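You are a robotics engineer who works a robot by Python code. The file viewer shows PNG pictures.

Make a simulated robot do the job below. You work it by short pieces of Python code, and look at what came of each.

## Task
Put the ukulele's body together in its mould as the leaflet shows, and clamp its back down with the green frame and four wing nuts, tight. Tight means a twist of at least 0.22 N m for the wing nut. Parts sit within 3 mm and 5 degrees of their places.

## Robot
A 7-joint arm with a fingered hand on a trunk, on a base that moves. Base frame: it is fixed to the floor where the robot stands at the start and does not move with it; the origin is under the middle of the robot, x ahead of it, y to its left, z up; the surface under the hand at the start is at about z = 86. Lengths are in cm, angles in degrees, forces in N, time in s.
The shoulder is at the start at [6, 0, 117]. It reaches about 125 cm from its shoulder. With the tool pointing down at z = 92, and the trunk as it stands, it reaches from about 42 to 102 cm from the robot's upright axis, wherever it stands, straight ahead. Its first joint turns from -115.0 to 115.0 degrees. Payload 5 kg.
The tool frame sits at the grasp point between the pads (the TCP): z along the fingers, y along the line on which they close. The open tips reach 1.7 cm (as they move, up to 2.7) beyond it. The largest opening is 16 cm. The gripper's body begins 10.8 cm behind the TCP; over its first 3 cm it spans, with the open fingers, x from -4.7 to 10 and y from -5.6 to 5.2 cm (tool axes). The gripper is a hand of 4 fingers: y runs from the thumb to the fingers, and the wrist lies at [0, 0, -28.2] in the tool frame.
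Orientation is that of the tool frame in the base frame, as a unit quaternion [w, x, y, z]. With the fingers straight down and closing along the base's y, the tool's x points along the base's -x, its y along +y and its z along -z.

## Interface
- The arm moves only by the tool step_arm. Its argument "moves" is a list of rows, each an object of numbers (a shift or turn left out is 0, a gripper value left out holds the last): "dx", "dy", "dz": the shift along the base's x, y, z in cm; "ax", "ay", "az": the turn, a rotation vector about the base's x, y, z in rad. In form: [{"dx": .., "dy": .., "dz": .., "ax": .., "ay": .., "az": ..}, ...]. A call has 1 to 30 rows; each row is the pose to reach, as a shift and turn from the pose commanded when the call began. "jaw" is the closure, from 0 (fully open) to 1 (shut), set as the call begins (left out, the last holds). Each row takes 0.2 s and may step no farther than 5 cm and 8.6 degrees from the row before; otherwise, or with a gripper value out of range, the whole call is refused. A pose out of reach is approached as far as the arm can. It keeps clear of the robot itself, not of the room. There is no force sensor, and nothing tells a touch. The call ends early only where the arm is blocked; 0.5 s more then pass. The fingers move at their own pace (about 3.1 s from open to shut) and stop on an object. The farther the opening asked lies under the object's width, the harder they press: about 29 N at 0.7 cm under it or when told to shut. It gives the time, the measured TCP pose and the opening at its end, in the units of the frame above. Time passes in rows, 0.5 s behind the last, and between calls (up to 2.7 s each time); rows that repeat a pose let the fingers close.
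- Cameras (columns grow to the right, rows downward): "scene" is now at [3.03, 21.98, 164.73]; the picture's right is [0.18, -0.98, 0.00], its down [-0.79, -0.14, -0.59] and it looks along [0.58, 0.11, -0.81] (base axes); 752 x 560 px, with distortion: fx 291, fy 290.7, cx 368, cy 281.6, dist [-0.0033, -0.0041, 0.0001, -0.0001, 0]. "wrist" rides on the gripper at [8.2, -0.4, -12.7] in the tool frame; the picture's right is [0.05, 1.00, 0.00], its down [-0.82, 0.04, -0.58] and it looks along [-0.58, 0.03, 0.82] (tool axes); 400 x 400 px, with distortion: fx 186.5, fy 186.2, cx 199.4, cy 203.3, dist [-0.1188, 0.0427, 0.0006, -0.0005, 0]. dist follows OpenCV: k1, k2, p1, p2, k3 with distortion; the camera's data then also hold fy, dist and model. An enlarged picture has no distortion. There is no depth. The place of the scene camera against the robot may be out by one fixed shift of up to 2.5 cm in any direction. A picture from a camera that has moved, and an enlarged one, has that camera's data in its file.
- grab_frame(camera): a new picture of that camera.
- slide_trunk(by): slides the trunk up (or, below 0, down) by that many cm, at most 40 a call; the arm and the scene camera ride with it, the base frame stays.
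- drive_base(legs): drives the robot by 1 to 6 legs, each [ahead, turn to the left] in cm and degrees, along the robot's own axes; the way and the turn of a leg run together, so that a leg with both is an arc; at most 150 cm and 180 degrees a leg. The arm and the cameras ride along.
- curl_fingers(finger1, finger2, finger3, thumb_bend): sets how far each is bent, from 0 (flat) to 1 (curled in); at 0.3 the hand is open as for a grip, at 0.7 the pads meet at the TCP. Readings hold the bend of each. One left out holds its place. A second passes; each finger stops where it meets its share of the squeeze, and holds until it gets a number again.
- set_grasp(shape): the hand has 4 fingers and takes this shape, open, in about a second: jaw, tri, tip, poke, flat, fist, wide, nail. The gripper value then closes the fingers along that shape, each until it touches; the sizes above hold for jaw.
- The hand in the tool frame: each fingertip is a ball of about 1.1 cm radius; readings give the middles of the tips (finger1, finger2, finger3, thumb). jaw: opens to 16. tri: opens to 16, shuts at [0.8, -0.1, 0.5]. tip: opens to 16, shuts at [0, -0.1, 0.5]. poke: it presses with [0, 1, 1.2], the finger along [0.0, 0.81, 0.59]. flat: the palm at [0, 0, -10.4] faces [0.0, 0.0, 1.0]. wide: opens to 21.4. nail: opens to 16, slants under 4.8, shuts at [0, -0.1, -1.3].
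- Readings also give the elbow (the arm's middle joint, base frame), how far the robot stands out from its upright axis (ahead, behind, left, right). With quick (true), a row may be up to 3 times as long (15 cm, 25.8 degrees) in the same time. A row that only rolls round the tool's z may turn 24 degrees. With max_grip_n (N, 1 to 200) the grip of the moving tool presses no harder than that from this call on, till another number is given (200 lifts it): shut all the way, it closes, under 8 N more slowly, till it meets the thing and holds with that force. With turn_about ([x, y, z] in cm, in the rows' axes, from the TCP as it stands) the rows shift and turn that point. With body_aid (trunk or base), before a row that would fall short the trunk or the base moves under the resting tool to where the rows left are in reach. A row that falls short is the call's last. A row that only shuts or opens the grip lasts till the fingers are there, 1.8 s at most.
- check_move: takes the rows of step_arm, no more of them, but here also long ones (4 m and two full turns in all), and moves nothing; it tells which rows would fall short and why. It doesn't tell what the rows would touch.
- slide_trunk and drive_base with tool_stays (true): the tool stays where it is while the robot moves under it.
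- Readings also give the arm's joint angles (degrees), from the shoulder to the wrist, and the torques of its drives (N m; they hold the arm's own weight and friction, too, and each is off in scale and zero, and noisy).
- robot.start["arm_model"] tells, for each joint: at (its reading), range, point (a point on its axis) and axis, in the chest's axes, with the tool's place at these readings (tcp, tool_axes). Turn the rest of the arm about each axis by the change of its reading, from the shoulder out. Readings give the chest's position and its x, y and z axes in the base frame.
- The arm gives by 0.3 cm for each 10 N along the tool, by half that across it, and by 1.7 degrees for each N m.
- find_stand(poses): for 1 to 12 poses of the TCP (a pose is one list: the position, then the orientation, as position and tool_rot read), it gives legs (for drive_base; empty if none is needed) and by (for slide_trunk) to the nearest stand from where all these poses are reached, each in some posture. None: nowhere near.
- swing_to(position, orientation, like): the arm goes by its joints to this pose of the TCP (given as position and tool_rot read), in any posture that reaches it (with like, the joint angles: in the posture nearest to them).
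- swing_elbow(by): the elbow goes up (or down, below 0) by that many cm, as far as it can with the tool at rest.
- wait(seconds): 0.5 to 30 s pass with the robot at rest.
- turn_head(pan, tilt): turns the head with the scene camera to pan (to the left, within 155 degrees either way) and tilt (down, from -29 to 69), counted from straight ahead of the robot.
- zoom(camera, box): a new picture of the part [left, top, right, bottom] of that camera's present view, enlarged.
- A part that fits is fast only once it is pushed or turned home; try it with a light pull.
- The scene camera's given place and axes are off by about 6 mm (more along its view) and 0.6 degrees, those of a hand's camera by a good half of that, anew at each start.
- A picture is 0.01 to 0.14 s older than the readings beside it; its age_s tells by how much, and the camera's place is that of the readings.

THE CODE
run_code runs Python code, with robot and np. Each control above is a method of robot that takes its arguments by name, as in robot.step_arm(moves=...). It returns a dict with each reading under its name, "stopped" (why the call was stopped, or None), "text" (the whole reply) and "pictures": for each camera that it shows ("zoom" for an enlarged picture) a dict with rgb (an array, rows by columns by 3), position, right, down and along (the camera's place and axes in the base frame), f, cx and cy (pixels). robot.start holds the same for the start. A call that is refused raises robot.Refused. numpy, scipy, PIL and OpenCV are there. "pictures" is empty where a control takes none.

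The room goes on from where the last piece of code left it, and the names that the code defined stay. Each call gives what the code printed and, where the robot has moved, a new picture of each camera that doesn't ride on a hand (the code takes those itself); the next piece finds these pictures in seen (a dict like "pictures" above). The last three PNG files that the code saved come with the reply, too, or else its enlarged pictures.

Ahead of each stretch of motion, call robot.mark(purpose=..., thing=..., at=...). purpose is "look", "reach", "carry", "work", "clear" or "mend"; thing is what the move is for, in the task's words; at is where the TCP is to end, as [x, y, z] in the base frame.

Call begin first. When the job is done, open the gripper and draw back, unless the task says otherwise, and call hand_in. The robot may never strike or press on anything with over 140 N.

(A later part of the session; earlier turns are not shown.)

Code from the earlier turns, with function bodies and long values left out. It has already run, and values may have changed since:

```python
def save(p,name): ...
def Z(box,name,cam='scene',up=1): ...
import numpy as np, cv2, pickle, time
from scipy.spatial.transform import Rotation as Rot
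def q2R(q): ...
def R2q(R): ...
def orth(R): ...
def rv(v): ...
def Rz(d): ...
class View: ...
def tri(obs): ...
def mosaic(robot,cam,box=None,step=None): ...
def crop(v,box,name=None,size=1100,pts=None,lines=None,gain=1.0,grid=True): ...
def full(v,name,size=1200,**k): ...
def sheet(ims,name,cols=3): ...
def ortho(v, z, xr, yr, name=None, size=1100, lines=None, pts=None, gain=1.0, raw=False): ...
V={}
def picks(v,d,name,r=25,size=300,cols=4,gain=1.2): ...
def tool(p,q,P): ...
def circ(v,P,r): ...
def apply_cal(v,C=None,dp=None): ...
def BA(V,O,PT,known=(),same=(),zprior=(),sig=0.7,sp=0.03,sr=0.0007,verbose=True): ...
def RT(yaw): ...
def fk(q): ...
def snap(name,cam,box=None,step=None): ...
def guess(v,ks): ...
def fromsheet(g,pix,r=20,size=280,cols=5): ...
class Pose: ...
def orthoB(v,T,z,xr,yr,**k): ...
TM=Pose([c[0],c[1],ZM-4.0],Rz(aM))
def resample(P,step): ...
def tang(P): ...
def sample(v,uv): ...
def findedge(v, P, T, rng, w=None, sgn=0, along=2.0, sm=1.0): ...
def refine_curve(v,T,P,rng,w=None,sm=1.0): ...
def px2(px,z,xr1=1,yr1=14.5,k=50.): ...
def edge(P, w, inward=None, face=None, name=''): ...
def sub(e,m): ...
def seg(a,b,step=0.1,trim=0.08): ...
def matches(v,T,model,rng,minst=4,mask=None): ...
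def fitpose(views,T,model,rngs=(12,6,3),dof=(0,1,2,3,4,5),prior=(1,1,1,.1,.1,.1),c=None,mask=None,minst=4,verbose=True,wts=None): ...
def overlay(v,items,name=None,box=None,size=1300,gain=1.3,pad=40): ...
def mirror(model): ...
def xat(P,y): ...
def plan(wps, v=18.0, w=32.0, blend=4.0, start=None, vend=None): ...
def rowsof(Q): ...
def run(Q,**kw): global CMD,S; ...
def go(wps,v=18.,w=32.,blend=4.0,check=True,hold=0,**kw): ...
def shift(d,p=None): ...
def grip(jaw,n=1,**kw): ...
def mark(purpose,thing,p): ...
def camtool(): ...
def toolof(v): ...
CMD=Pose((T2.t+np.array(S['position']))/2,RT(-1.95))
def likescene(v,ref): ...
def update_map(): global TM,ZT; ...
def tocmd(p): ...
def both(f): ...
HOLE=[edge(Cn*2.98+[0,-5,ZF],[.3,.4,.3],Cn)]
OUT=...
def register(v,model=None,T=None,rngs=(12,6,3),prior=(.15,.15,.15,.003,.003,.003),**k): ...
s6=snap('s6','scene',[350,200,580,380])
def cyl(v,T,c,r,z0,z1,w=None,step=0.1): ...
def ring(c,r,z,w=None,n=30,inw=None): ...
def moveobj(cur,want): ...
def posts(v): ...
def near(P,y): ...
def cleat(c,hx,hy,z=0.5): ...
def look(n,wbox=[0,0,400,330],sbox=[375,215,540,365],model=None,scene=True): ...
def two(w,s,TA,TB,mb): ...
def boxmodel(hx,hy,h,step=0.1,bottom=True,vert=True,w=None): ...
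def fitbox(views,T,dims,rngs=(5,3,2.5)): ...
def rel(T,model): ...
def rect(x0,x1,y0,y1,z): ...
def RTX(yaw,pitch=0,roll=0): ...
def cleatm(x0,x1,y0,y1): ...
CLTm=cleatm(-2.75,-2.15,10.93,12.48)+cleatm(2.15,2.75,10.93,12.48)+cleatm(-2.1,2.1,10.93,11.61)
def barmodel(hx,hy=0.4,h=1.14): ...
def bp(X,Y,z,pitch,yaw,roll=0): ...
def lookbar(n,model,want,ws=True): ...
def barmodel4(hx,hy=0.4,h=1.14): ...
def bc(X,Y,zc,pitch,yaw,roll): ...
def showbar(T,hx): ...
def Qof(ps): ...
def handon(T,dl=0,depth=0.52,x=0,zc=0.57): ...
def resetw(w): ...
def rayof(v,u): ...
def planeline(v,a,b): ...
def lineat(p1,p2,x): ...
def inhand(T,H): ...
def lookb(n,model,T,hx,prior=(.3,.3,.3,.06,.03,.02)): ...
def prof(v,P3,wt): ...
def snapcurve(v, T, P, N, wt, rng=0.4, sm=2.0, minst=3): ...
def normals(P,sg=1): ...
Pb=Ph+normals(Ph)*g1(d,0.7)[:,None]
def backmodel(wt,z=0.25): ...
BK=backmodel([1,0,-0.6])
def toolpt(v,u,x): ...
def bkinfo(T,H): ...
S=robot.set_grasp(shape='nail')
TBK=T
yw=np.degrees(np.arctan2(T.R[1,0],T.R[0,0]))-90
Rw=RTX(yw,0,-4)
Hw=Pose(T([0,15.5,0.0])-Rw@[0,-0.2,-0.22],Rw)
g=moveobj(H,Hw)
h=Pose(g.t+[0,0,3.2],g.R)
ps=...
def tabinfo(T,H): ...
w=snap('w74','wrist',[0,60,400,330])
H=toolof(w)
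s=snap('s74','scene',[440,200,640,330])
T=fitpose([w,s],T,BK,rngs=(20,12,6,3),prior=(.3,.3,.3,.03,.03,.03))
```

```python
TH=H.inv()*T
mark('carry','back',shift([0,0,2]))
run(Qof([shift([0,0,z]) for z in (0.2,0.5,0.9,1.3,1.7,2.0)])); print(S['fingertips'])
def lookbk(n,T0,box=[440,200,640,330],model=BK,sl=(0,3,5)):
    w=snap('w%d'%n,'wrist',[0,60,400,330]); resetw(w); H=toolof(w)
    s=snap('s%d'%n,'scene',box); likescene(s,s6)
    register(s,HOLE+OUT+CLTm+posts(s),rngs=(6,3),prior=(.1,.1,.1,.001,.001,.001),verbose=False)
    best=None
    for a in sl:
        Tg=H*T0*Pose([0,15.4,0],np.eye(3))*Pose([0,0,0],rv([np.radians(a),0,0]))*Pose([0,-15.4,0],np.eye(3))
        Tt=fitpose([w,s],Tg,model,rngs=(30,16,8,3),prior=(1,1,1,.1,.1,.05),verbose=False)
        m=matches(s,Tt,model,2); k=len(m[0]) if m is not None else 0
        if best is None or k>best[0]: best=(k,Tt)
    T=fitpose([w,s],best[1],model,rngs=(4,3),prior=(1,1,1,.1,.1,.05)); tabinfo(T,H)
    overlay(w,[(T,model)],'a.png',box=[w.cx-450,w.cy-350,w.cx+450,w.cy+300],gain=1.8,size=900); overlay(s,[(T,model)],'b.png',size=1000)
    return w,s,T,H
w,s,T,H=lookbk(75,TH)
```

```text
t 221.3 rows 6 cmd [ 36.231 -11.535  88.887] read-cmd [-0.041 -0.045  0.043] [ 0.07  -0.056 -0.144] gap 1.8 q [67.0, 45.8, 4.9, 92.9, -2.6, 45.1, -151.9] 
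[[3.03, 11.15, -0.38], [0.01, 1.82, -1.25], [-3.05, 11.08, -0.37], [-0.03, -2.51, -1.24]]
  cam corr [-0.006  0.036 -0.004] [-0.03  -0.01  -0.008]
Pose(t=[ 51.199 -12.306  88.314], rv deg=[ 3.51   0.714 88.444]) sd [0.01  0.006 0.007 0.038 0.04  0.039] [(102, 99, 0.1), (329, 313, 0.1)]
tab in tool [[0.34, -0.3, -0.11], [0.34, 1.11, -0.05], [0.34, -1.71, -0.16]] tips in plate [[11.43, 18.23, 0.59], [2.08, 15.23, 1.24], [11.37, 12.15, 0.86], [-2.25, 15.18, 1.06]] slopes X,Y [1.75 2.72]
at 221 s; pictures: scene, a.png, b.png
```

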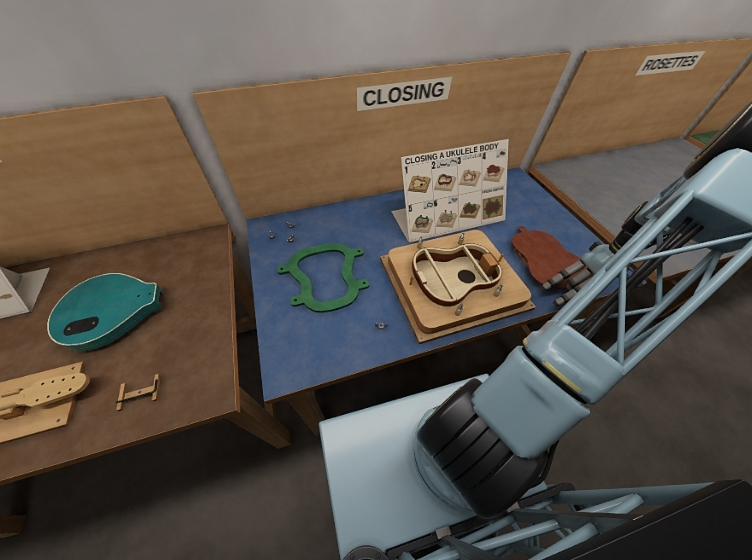

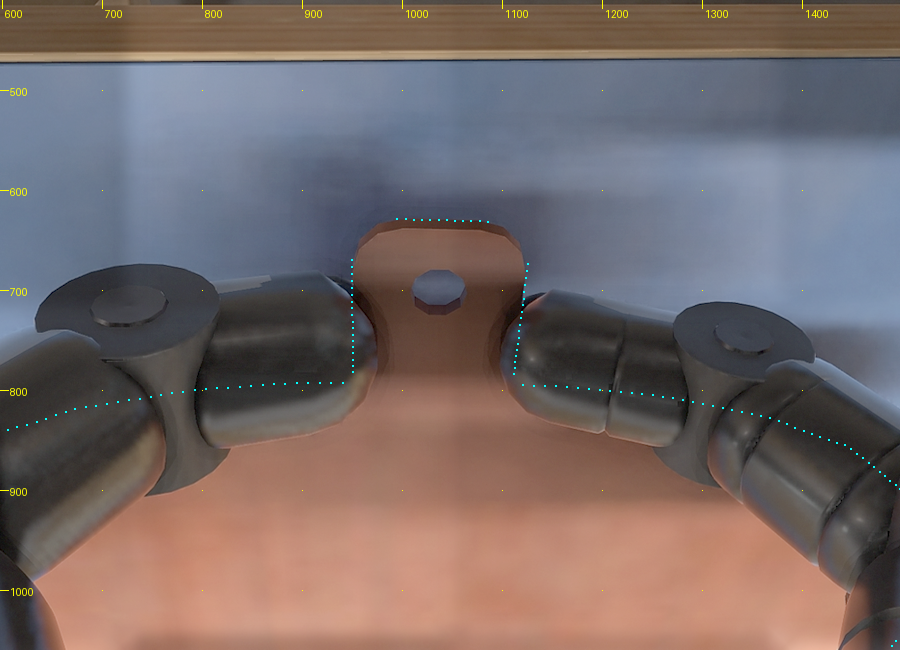

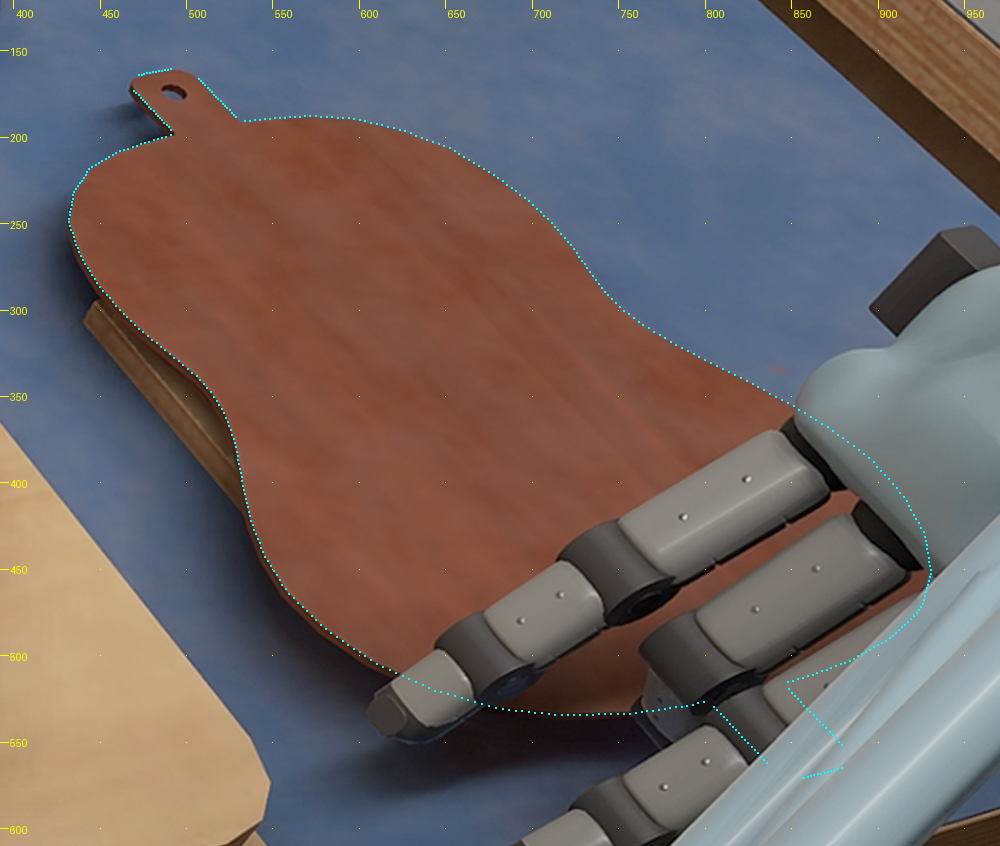

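```python
TH=H.inv()*T
S=robot.wait(seconds=1.5); print(S['fingertips'],S['finger_gap'])
w,s,T,H=lookbk(76,TH,sl=(0,1.5))
```

```text
[[3.03, 11.15, -0.38], [0.01, 1.82, -1.25], [-3.05, 10.98, -0.28], [-0.03, -2.51, -1.24]] 1.8
  cam corr [ 0.009  0.028 -0.011] [-0.028 -0.007 -0.007]
Pose(t=[ 51.226 -12.31   88.276], rv deg=[ 3.561  0.723 88.442]) sd [0.011 0.006 0.007 0.038 0.042 0.038] [(104, 90, 0.13), (329, 313, 0.1)]
tab in tool [[0.32, -0.3, -0.1], [0.32, 1.11, -0.04], [0.32, -1.71, -0.15]] tips in plate [[11.43, 18.25, 0.59], [2.08, 15.25, 1.25], [11.27, 12.17, 0.77], [-2.25, 15.2, 1.07]] slopes X,Y [1.78 2.76]
at 223 s; pictures: scene, a.png, b.png
```

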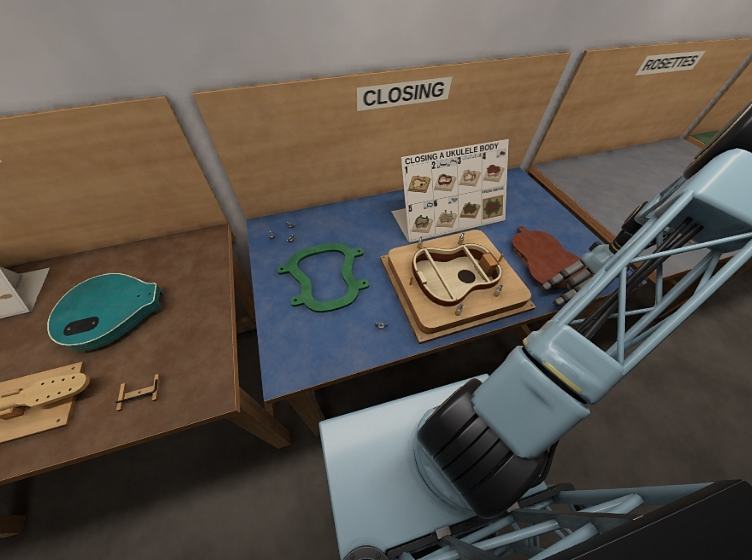

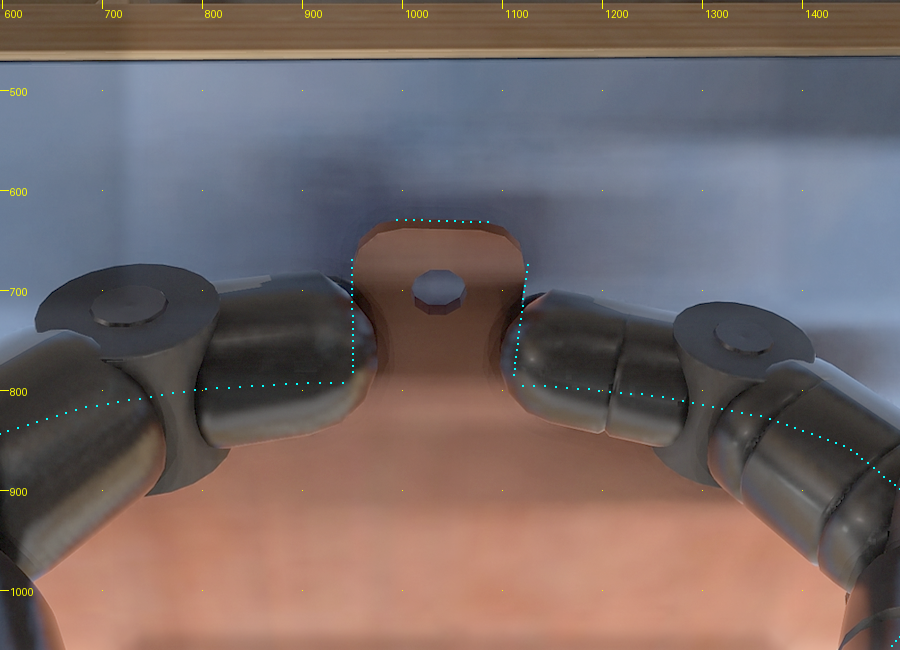

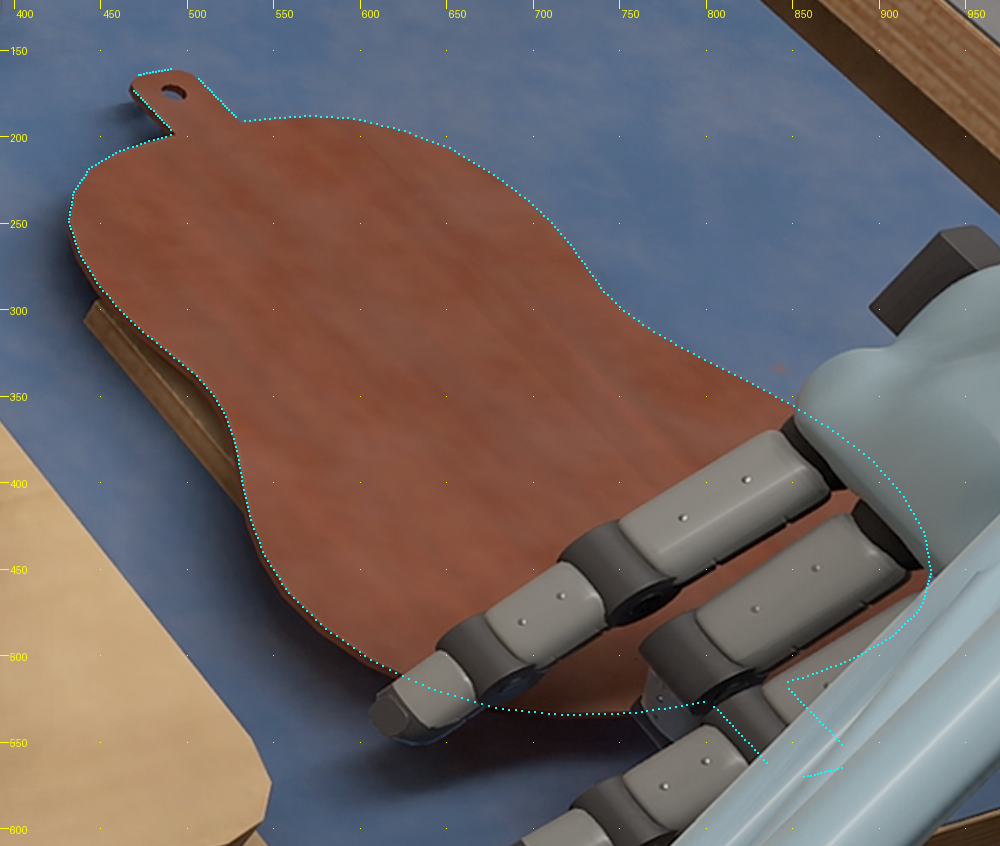

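```python
HB=T.inv()*CMD
def smooth(u): u=np.clip(u,0,1); return u*u*(3-2*u)
def slerp(R1,R2,u): return rv(Rot.from_matrix(R2@R1.T).as_rotvec()*u)@R1
want=TM*Pose([0,0,9.4],np.eye(3))
ps=[]
for u in np.linspace(0,1,31)[1:]:
    a=smooth((u-0.2)/0.72); up=smooth(u/0.34); dn=smooth((u-0.72)/0.28)
    t=T.t+(want.t-T.t)*a; t[2]=T.t[2]+(100-T.t[2])*up+(want.t[2]-100)*dn
    Rl=slerp(T.R,Rz(88.44),up); R=Rz((0.244-88.44)*a)@Rl
    ps.append(Pose(t,R)*HB)
Q=Qof(ps); print(np.linalg.norm(np.diff(Q[:,:3],axis=0),axis=1).max(),np.degrees(np.linalg.norm(np.diff(Q[:,3:],axis=0),axis=1)).max())
print(robot.check_move(moves=rowsof(Q))['text'])
for p in ps[::3]:
    Tp=p*HB.inv(); pts=TM.inv()(Tp(np.r_[Pb,Pb*[-1,1,1],[[0,17.3,0],[0,-17.3,0]]])); m=(abs(pts[:,0])<20)&(abs(pts[:,1])<19)
    print(p.t.round(1), pts[m,2].min().round(1) if m.any() else None)
```

```text
3.9073905909752096 6.116520906612326
every row is in reach
fingertips at the last pose, as now bent (base frame): [[63.5, 42.8, 97.7], [54.2, 39.8, 98.3], [63.5, 36.8, 97.9], [49.9, 39.7, 98.3]]
[ 36.2 -11.5  89.2] None
[ 36.2 -11.5  92.6] None
[ 36.2 -11.1  97.3] None
[36.6 -6.1 99.9] None
[37.8  3.1 99.9] 12.5
[40.6 14.2 99.9] 12.3
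[44.5 24.8 99.9] 12.3
[48.6 33.2 99.9] 12.3
[51.6 38.2 98.8] 11.3
[52.6 39.7 97.4] 9.8
at 223 s; pictures: scene
```

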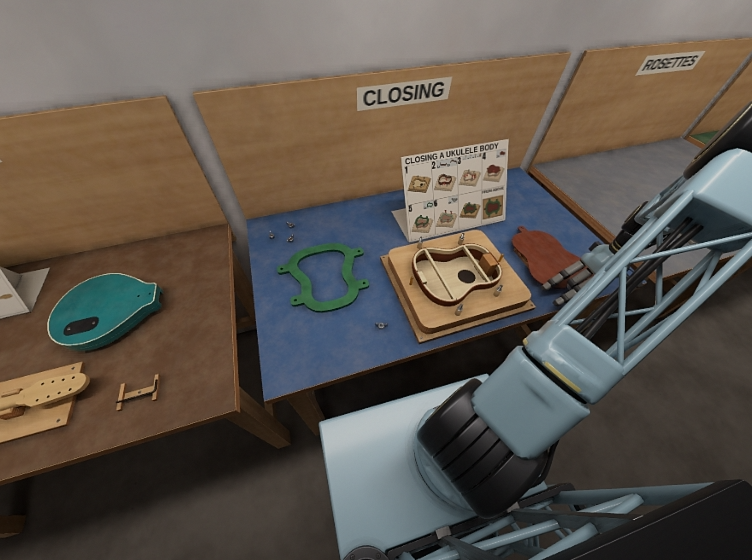

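```python
TH=H.inv()*T
mark('carry','back',ps[-1]); run(Q); S=robot.wait(seconds=0.5); print(S['fingertips'])
w=snap('w77','wrist',[0,0,400,330]); resetw(w); s=snap('s77','scene',[365,205,560,365]); likescene(s,s6)
H=toolof(w); T=H*TH
overlay(w,[(T,BK),(TM,OUT)],'a.png',box=[0,0,2100,1740]); overlay(s,[(T,BK),(TM,OUT)],'b.png')
```

```text
t 229.3 rows 30 cmd [52.612 39.738 96.982] read-cmd [-0.202 -0.088  0.188] [-0.201 -0.177  0.325] gap 0.32 q [5.2, 18.6, -7.8, 131.6, 0.8, 27.0, -15.7] 
[[3.02, 12.41, -1.5], [0.06, 0.77, -1.12], [-3.0, 12.39, -1.51], [-0.06, -1.37, -1.33]]
at 230 s; pictures: scene, a.png, b.png
```

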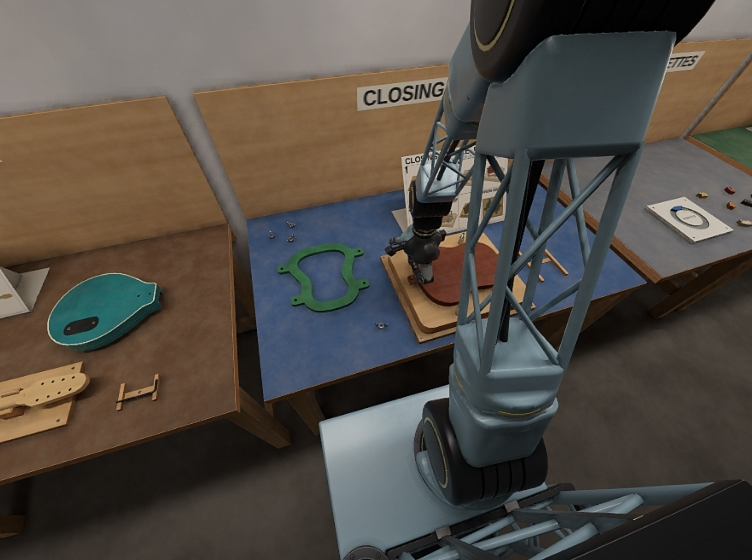

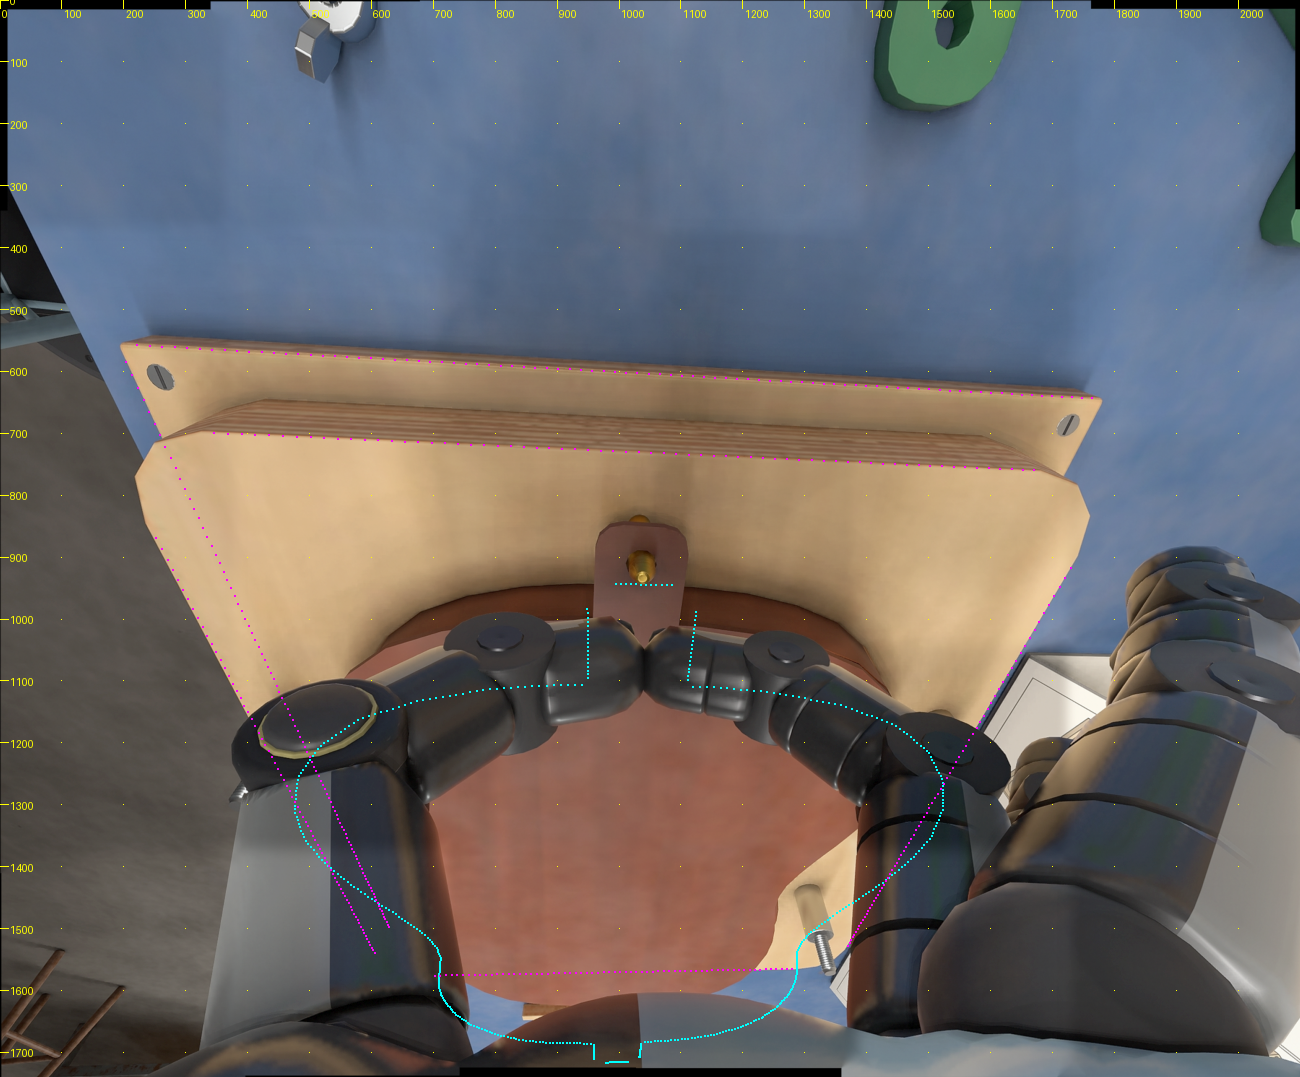

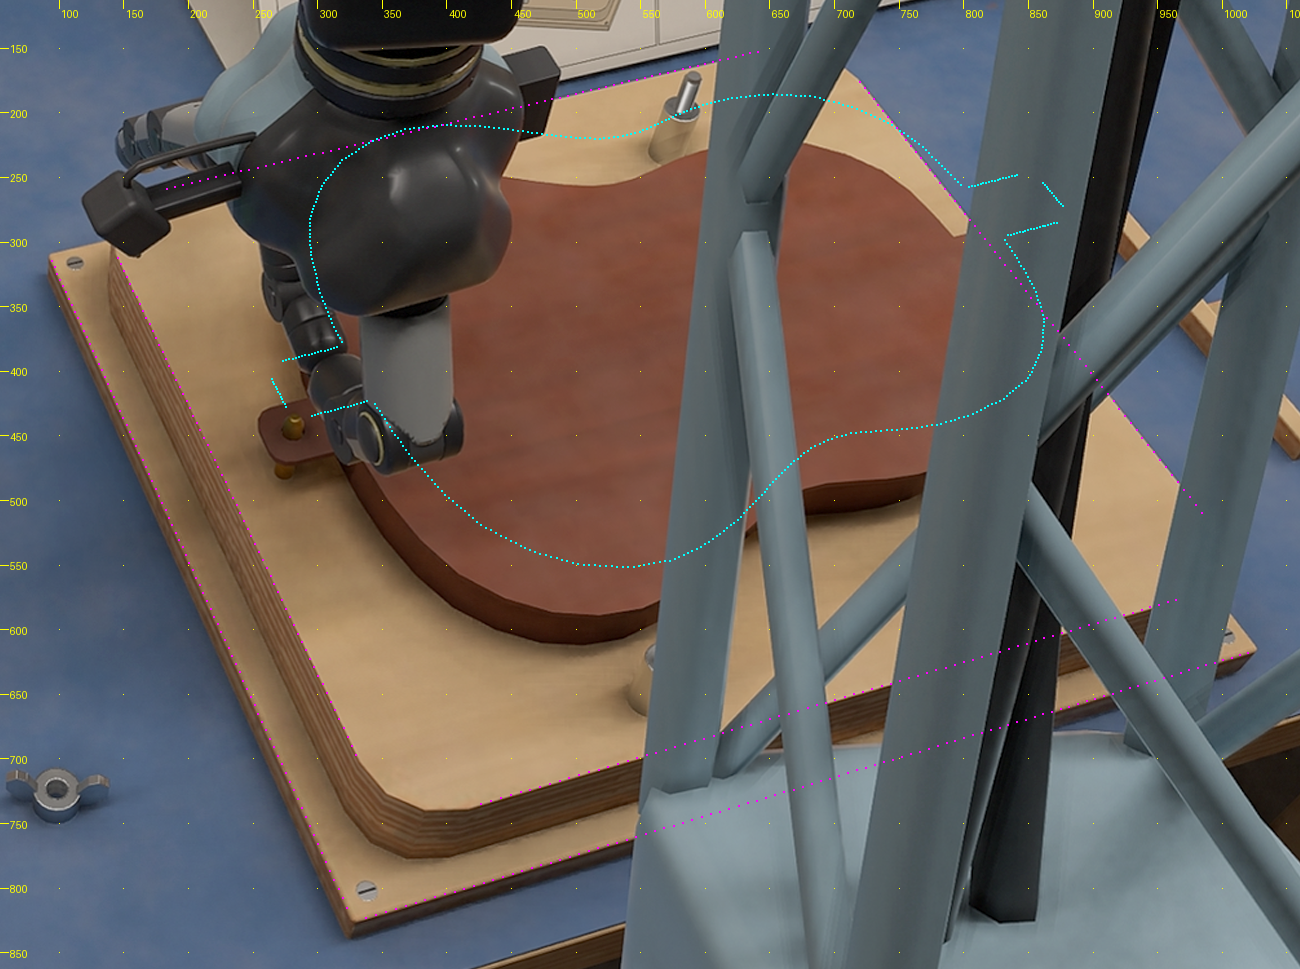

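```python
register(s,OUT+posts(s),rngs=(6,3),prior=(.1,.1,.1,.001,.001,.001)); register(w,OUT+posts(w),rngs=(10,6,3),prior=(.1,.1,.1,.002,.002,.002))
def farside(v,T,M,sel=1):
    out=[]
    for e in M:
        N=-np.asarray(e['inw']); c=T.inv()(v.pos); m=((c-e['P'])*N).sum(1)*sel<0
        if m.sum()>3: out.append(sub(e,m))
    return out
BKg=backmodel([0,-1,0]); BKr=backmodel([1,0,0])
Tg=TM*Pose([0,0,6.5],np.eye(3))
Ms=farside(s,Tg,BKg)+farside(s,Tg,BKr,-1)
T=fitpose([s],Tg,Ms,rngs=(10,6,3),prior=(1,1,1,.1,.1,.05)); print(TM.inv()*T, TM.inv()(T([[0,16.03,0],[0,-16.03,0]])))
overlay(s,[(T,BK)],'a.png',box=[220,180,920,660]); overlay(w,[(T,BK)],'b.png',box=[500,750,1550,1700])
```

```text
Pose(t=[52.244 24.771 87.777], rv deg=[0.028 0.005 0.229]) sd [0.046 0.045 0.061 0.035 0.034 0.022] [(368, 324, 0.34)]
  cam corr [ 0.033 -0.032 -0.096] [-0.028 -0.005  0.015]
Pose(t=[52.195 24.783 87.726], rv deg=[ 0.082 -0.123  0.215]) sd [0.022 0.013 0.015 0.04  0.04  0.022] [(292, 255, 0.42)]
  cam corr [ 0.134 -0.039 -0.051] [-0.082  0.122  0.029]
  tool-cmd [-0.126 -0.145  0.106] [-0.221 -0.007  0.151]
Pose(t=[51.93  24.553 94.583], rv deg=[-2.056 -0.199 -1.376]) sd [0.08  0.073 0.12  0.105 0.135 0.075] [(234, 225, 0.07)]
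Pose(t=[-0.365 -0.16   6.876], rv deg=[-2.056 -0.194 -1.619]) [[  0.089  15.854   6.301]
 [ -0.819 -16.173   7.45 ]]
at 230 s; pictures: a.png, b.png
```

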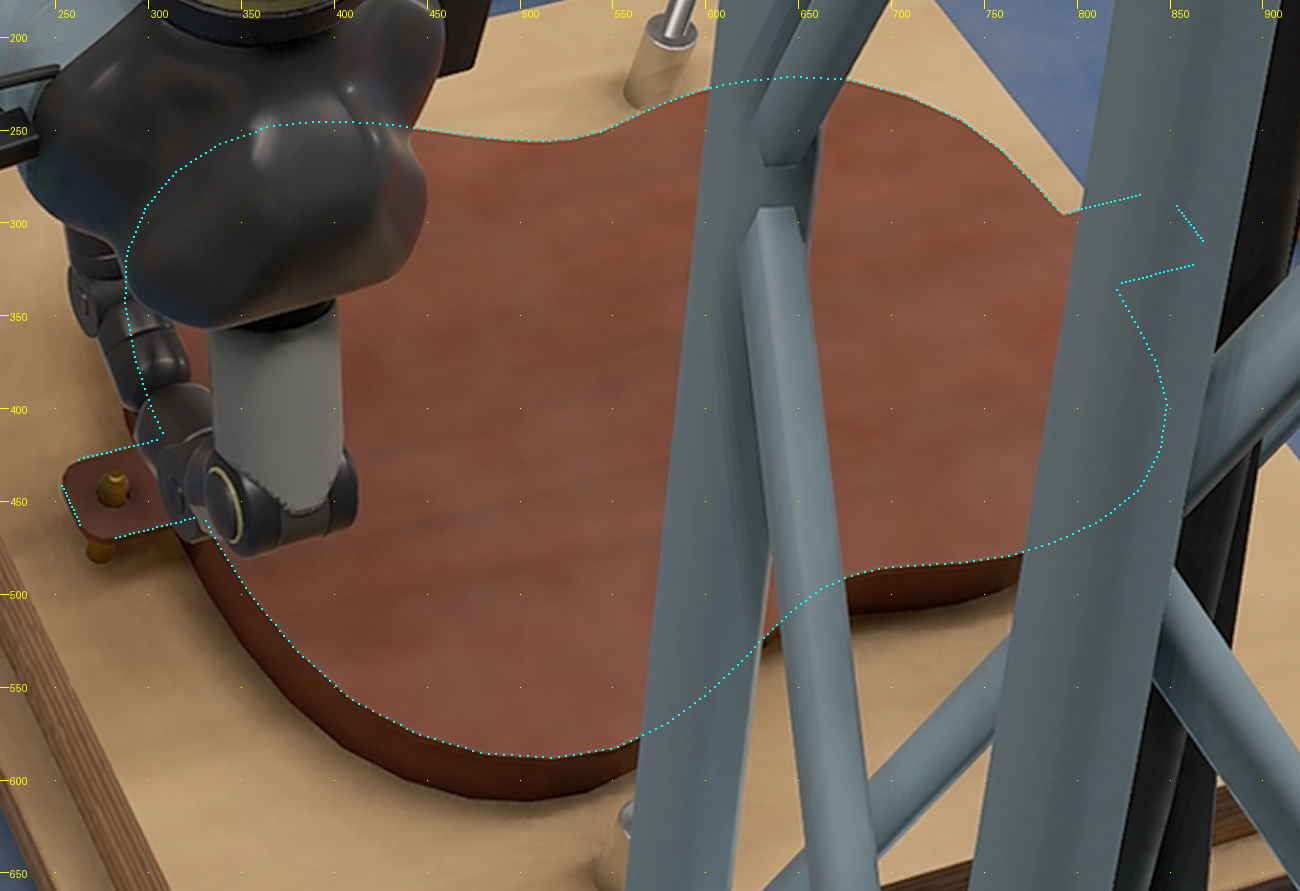

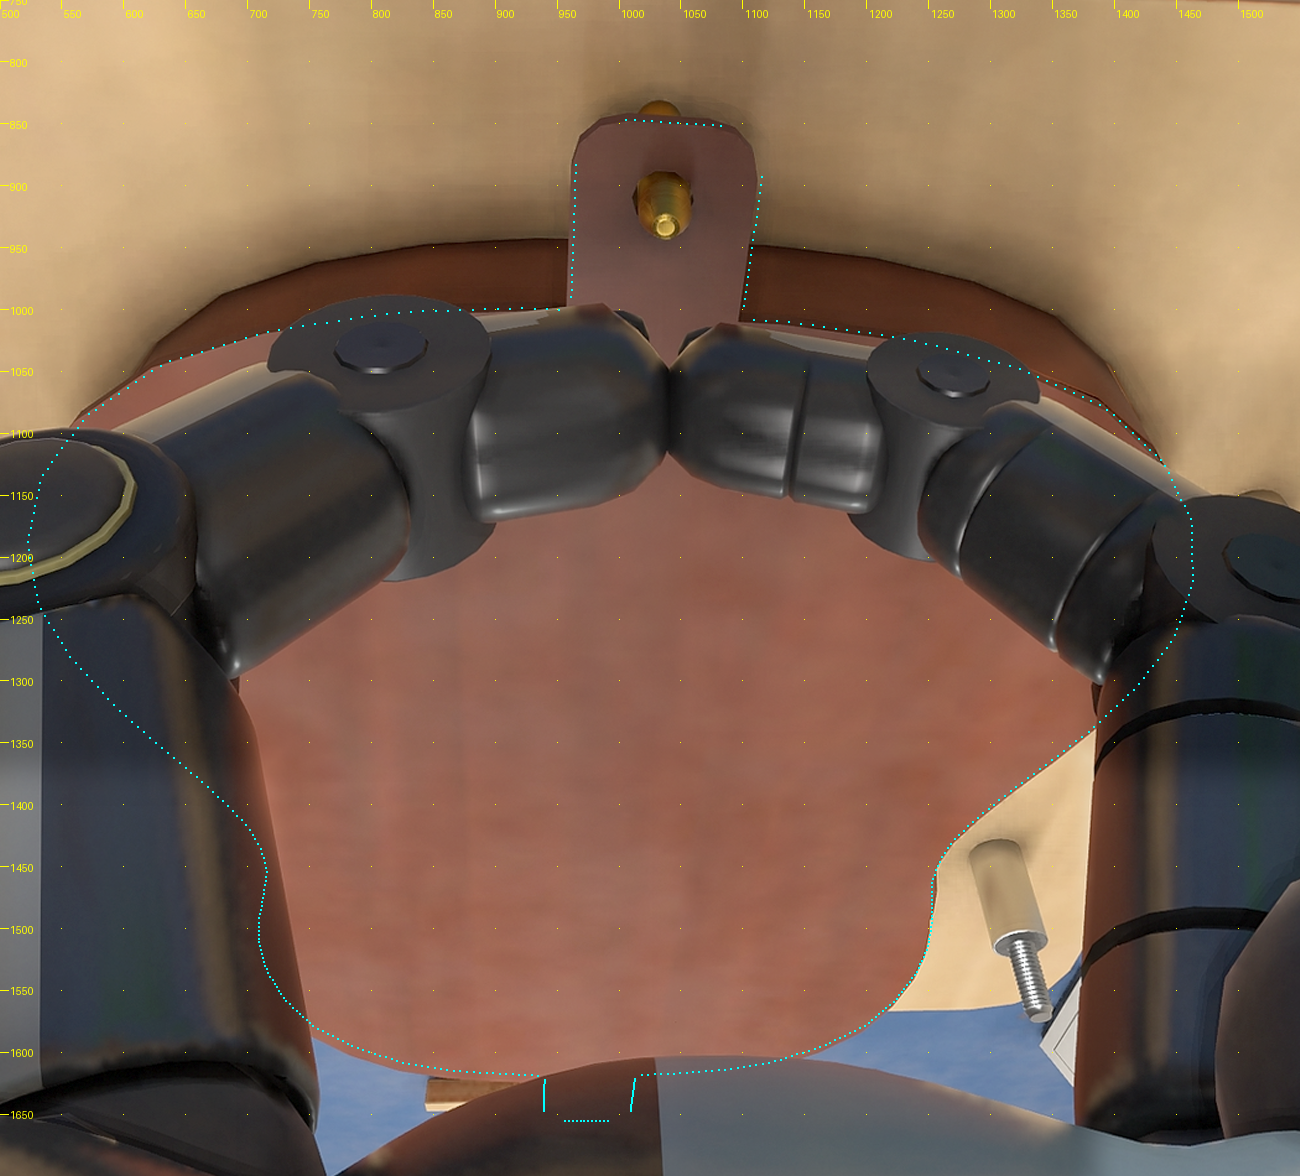

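```python
TBK=T
Rw=RT(-89.76)
hov=tocmd(Pose(TM([0.2,-15.9,11.0]),Rw)); a=tocmd(Pose(TM([0.2,10,12.2]),Rw)); b=tocmd(Pose(TM([0.2,-13,12.2]),Rw))
mark('mend','back',hov)
go([a,b,hov],v=20,blend=3,jaw=0.625,hold=1); print(S['fingertips'])
w=snap('w78','wrist',[0,0,400,330]); resetw(w); s=snap('s78','scene',[365,205,560,365]); likescene(s,s6)
register(s,OUT+posts(s),rngs=(6,3),prior=(.1,.1,.1,.001,.001,.001)); register(w,OUT+posts(w),rngs=(10,6,3),prior=(.1,.1,.1,.002,.002,.002))
T=fitpose([w,s],TBK,farside(w,TBK,BKg),rngs=(10,6,3),prior=(1,1,1,.1,.1,.05)); print(TM.inv()*T, TM.inv()(T([[0,16.03,0],[0,-16.03,0]])))
overlay(w,[(T,BK)],'a.png',box=[300,300,1800,1400]); overlay(s,[(T,BK)],'b.png',box=[220,150,920,660],size=1000)
```

```text
t 232.5 rows 12 cmd [52.752  8.875 98.637] read-cmd [-0.262  0.015  0.023] [0.081 0.081 0.084] gap 5.98 q [34.6, 30.9, -8.5, 106.5, 6.3, 43.2, -48.7] 
[[3.02, 12.41, -1.5], [-0.08, 4.0, -0.24], [-3.0, 12.39, -1.51], [-0.02, -4.31, -0.5]]
Pose(t=[52.244 24.781 87.779], rv deg=[0.033 0.028 0.237]) sd [0.038 0.04  0.052 0.029 0.029 0.021] [(588, 490, 0.24)]
  cam corr [ 0.007 -0.028 -0.122] [-0.033 -0.028  0.007]
Pose(t=[52.358 24.695 87.681], rv deg=[-0.025 -0.155  0.266]) sd [0.021 0.015 0.005 0.044 0.041 0.022] [(203, 178, 0.1)]
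  cam corr [-0.002  0.009  0.024] [ 0.024  0.155 -0.022]
  tool-cmd [-0.314 -0.023  0.083] [0.065 0.195 0.02 ]
Pose(t=[51.775 24.734 94.775], rv deg=[-2.098 -0.274 -1.355]) sd [0.013 0.006 0.009 0.06  0.098 0.058] [(200, 200, 0.14), (312, 260, 0.2)]
Pose(t=[-0.52   0.023  7.068], rv deg=[-2.098 -0.27  -1.599]) [[ -0.071  16.036   6.482]
 [ -0.968 -15.99    7.654]]
at 232 s; pictures: scene, a.png, b.png
```

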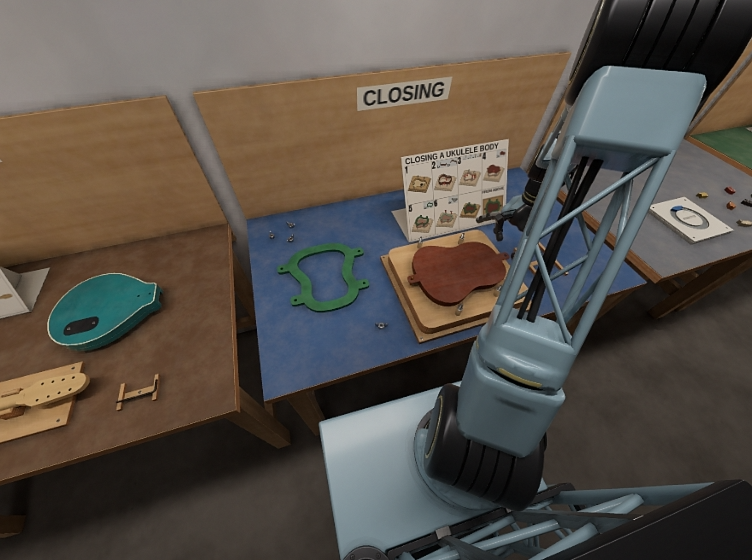

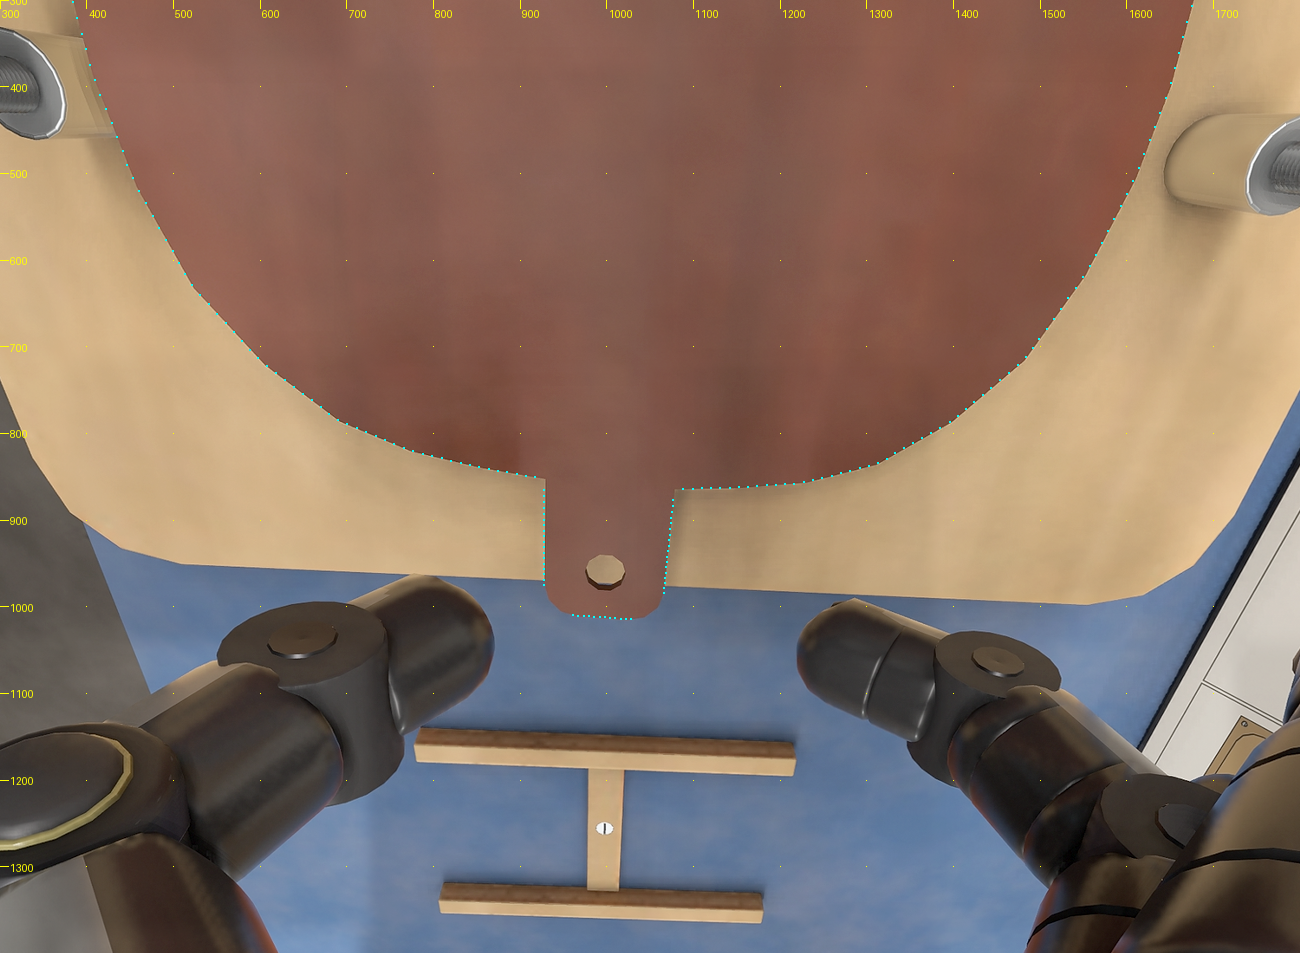

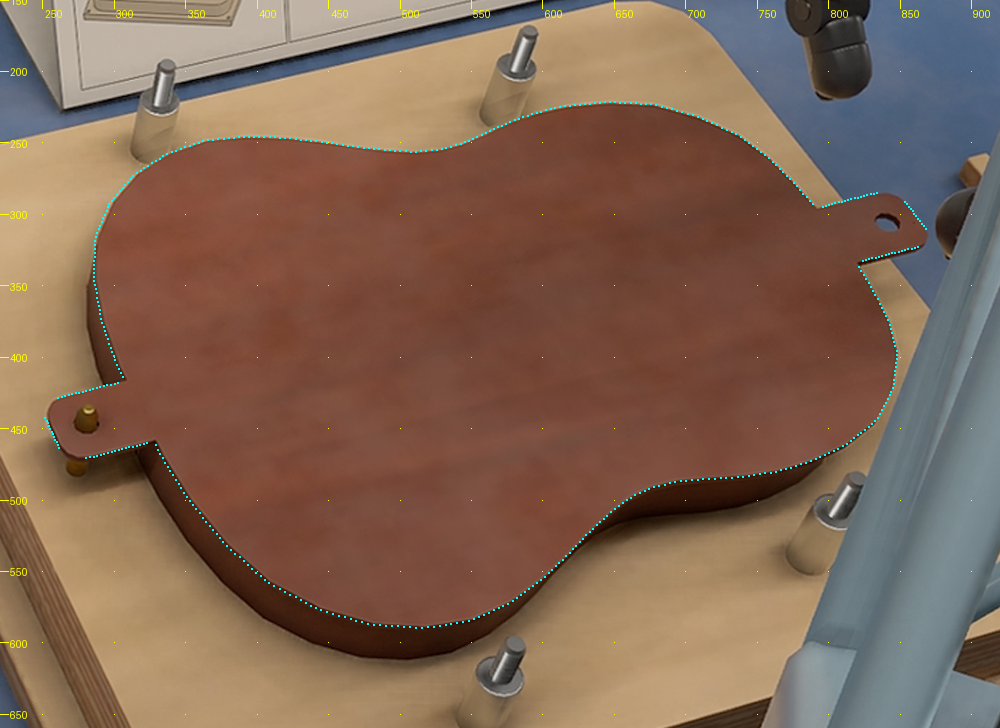

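```python
TBK=T; H=toolof(w)
p1=moveobj(H,Pose(TM([0.2,-15.8,7.45]),Rw)); p2=moveobj(H,Pose(TM([1.62,-15.8,7.45]),Rw))
mark('mend','back',p2)
ps=[Pose(CMD.t+(p1.t-CMD.t)*u,p1.R) for u in (0.25,0.6,0.88,1)]+[Pose(p1.t+(p2.t-p1.t)*u,p1.R) for u in (0.2,0.4,0.55,0.7,0.85,1)]
run(Qof(ps))
w=snap('w79','wrist',[0,0,400,330]); resetw(w); s=snap('s79','scene',[365,205,560,365]); likescene(s,s6)
register(s,OUT+posts(s),rngs=(6,3),prior=(.1,.1,.1,.001,.001,.001)); register(w,OUT+posts(w),rngs=(10,6,3),prior=(.1,.1,.1,.002,.002,.002))
T=fitpose([w,s],Tg,farside(w,Tg,BKg),rngs=(10,6,3),prior=(1,1,1,.1,.1,.05)); print(TM.inv()*T, TM.inv()(T([[0,16.03,0],[0,-16.03,0]])))
overlay(w,[(T,BK)],'a.png',box=[500,600,1600,1400]); overlay(s,[(T,BK)],'b.png',box=[220,150,920,660],size=1000)
```

```text
t 234.6 rows 10 cmd [54.296  8.944 95.075] read-cmd [-0.156 -0.074  0.045] [-0.096 -0.129 -0.058] gap 5.98 q [34.3, 34.5, -7.7, 105.6, 7.0, 40.1, -48.3] 
Pose(t=[52.237 24.791 87.787], rv deg=[0.034 0.024 0.236]) sd [0.038 0.043 0.054 0.031 0.03  0.021] [(559, 467, 0.25)]
  cam corr [ 0.019 -0.037 -0.127] [-0.034 -0.024  0.008]
Pose(t=[52.281 24.698 87.724], rv deg=[ 0.057 -0.01   0.19 ]) sd [0.019 0.019 0.008 0.064 0.041 0.036] [(129, 93, 0.36)]
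  cam corr [ 0.024  0.037 -0.009] [-0.057  0.01   0.053]
  tool-cmd [-0.191 -0.057  0.074] [-0.106 -0.055  0.024]
Pose(t=[52.278 24.721 94.244], rv deg=[ 0.06  -0.183  0.383]) sd [0.014 0.006 0.009 0.06  0.088 0.055] [(190, 190, 0.17), (272, 247, 0.18)]
Pose(t=[-0.016  0.007  6.537], rv deg=[ 0.059 -0.183  0.139]) [[ -0.055  16.037   6.553]
 [  0.023 -16.023   6.52 ]]
at 235 s; pictures: scene, a.png, b.png
```

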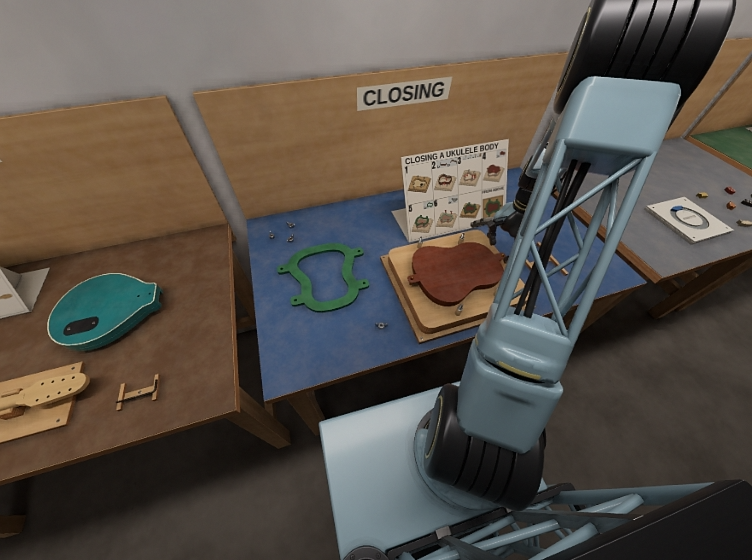

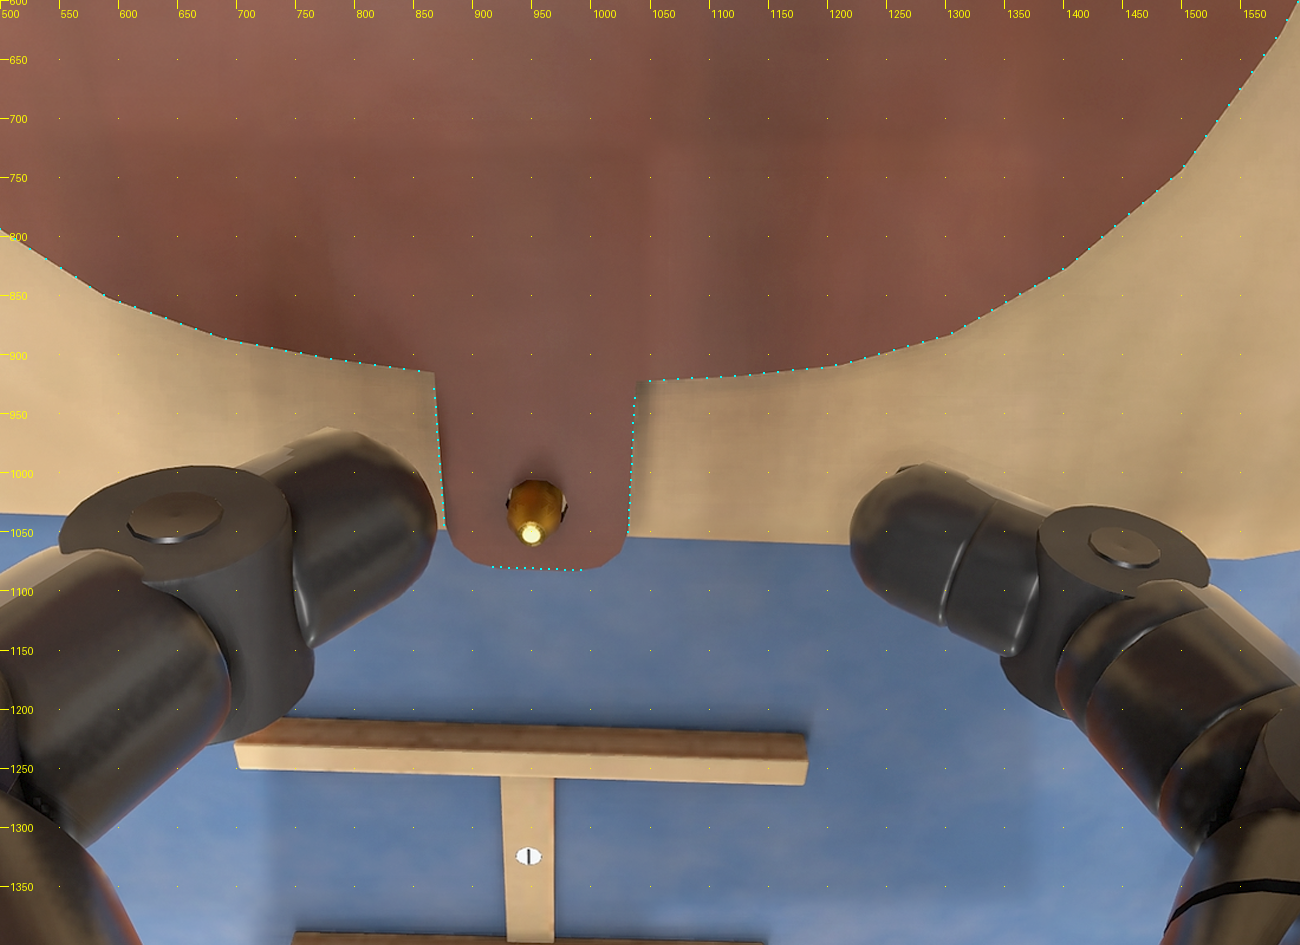

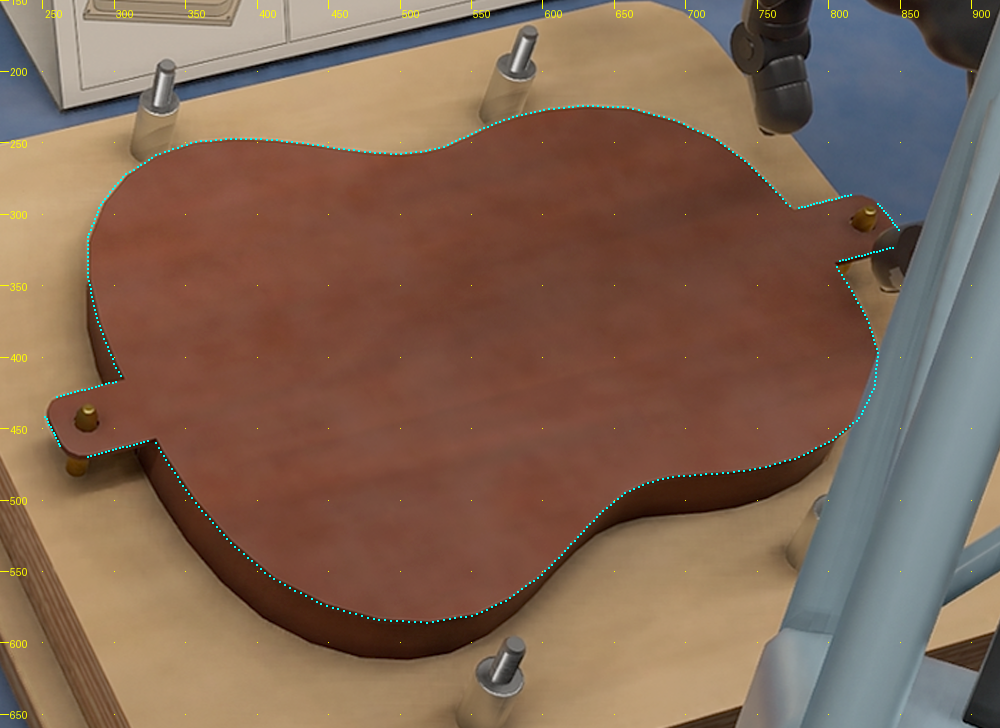

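```python
TBKf=T; BKM=farside(s,T,BKg)
s=snap('s80','scene',[250,205,540,365]); likescene(s,s6)
register(s,OUT+posts(s)+rel(TM.inv()*TBKf,BKM),rngs=(6,3),prior=(.1,.1,.1,.001,.001,.001))
sheet([ortho(V[k],87.08,(50,84),(47,83),size=900,gain=1.4) for k in ('s80','s2')],'a.png',2)
full(s,'b.png',size=1500)
```

```text
Pose(t=[52.235 24.785 87.77 ], rv deg=[0.028 0.027 0.247]) sd [0.038 0.043 0.055 0.031 0.031 0.021] [(560, 464, 0.28)]
  cam corr [ 0.026 -0.031 -0.107] [-0.028 -0.027 -0.003]
at 235 s; pictures: a.png, b.png
```

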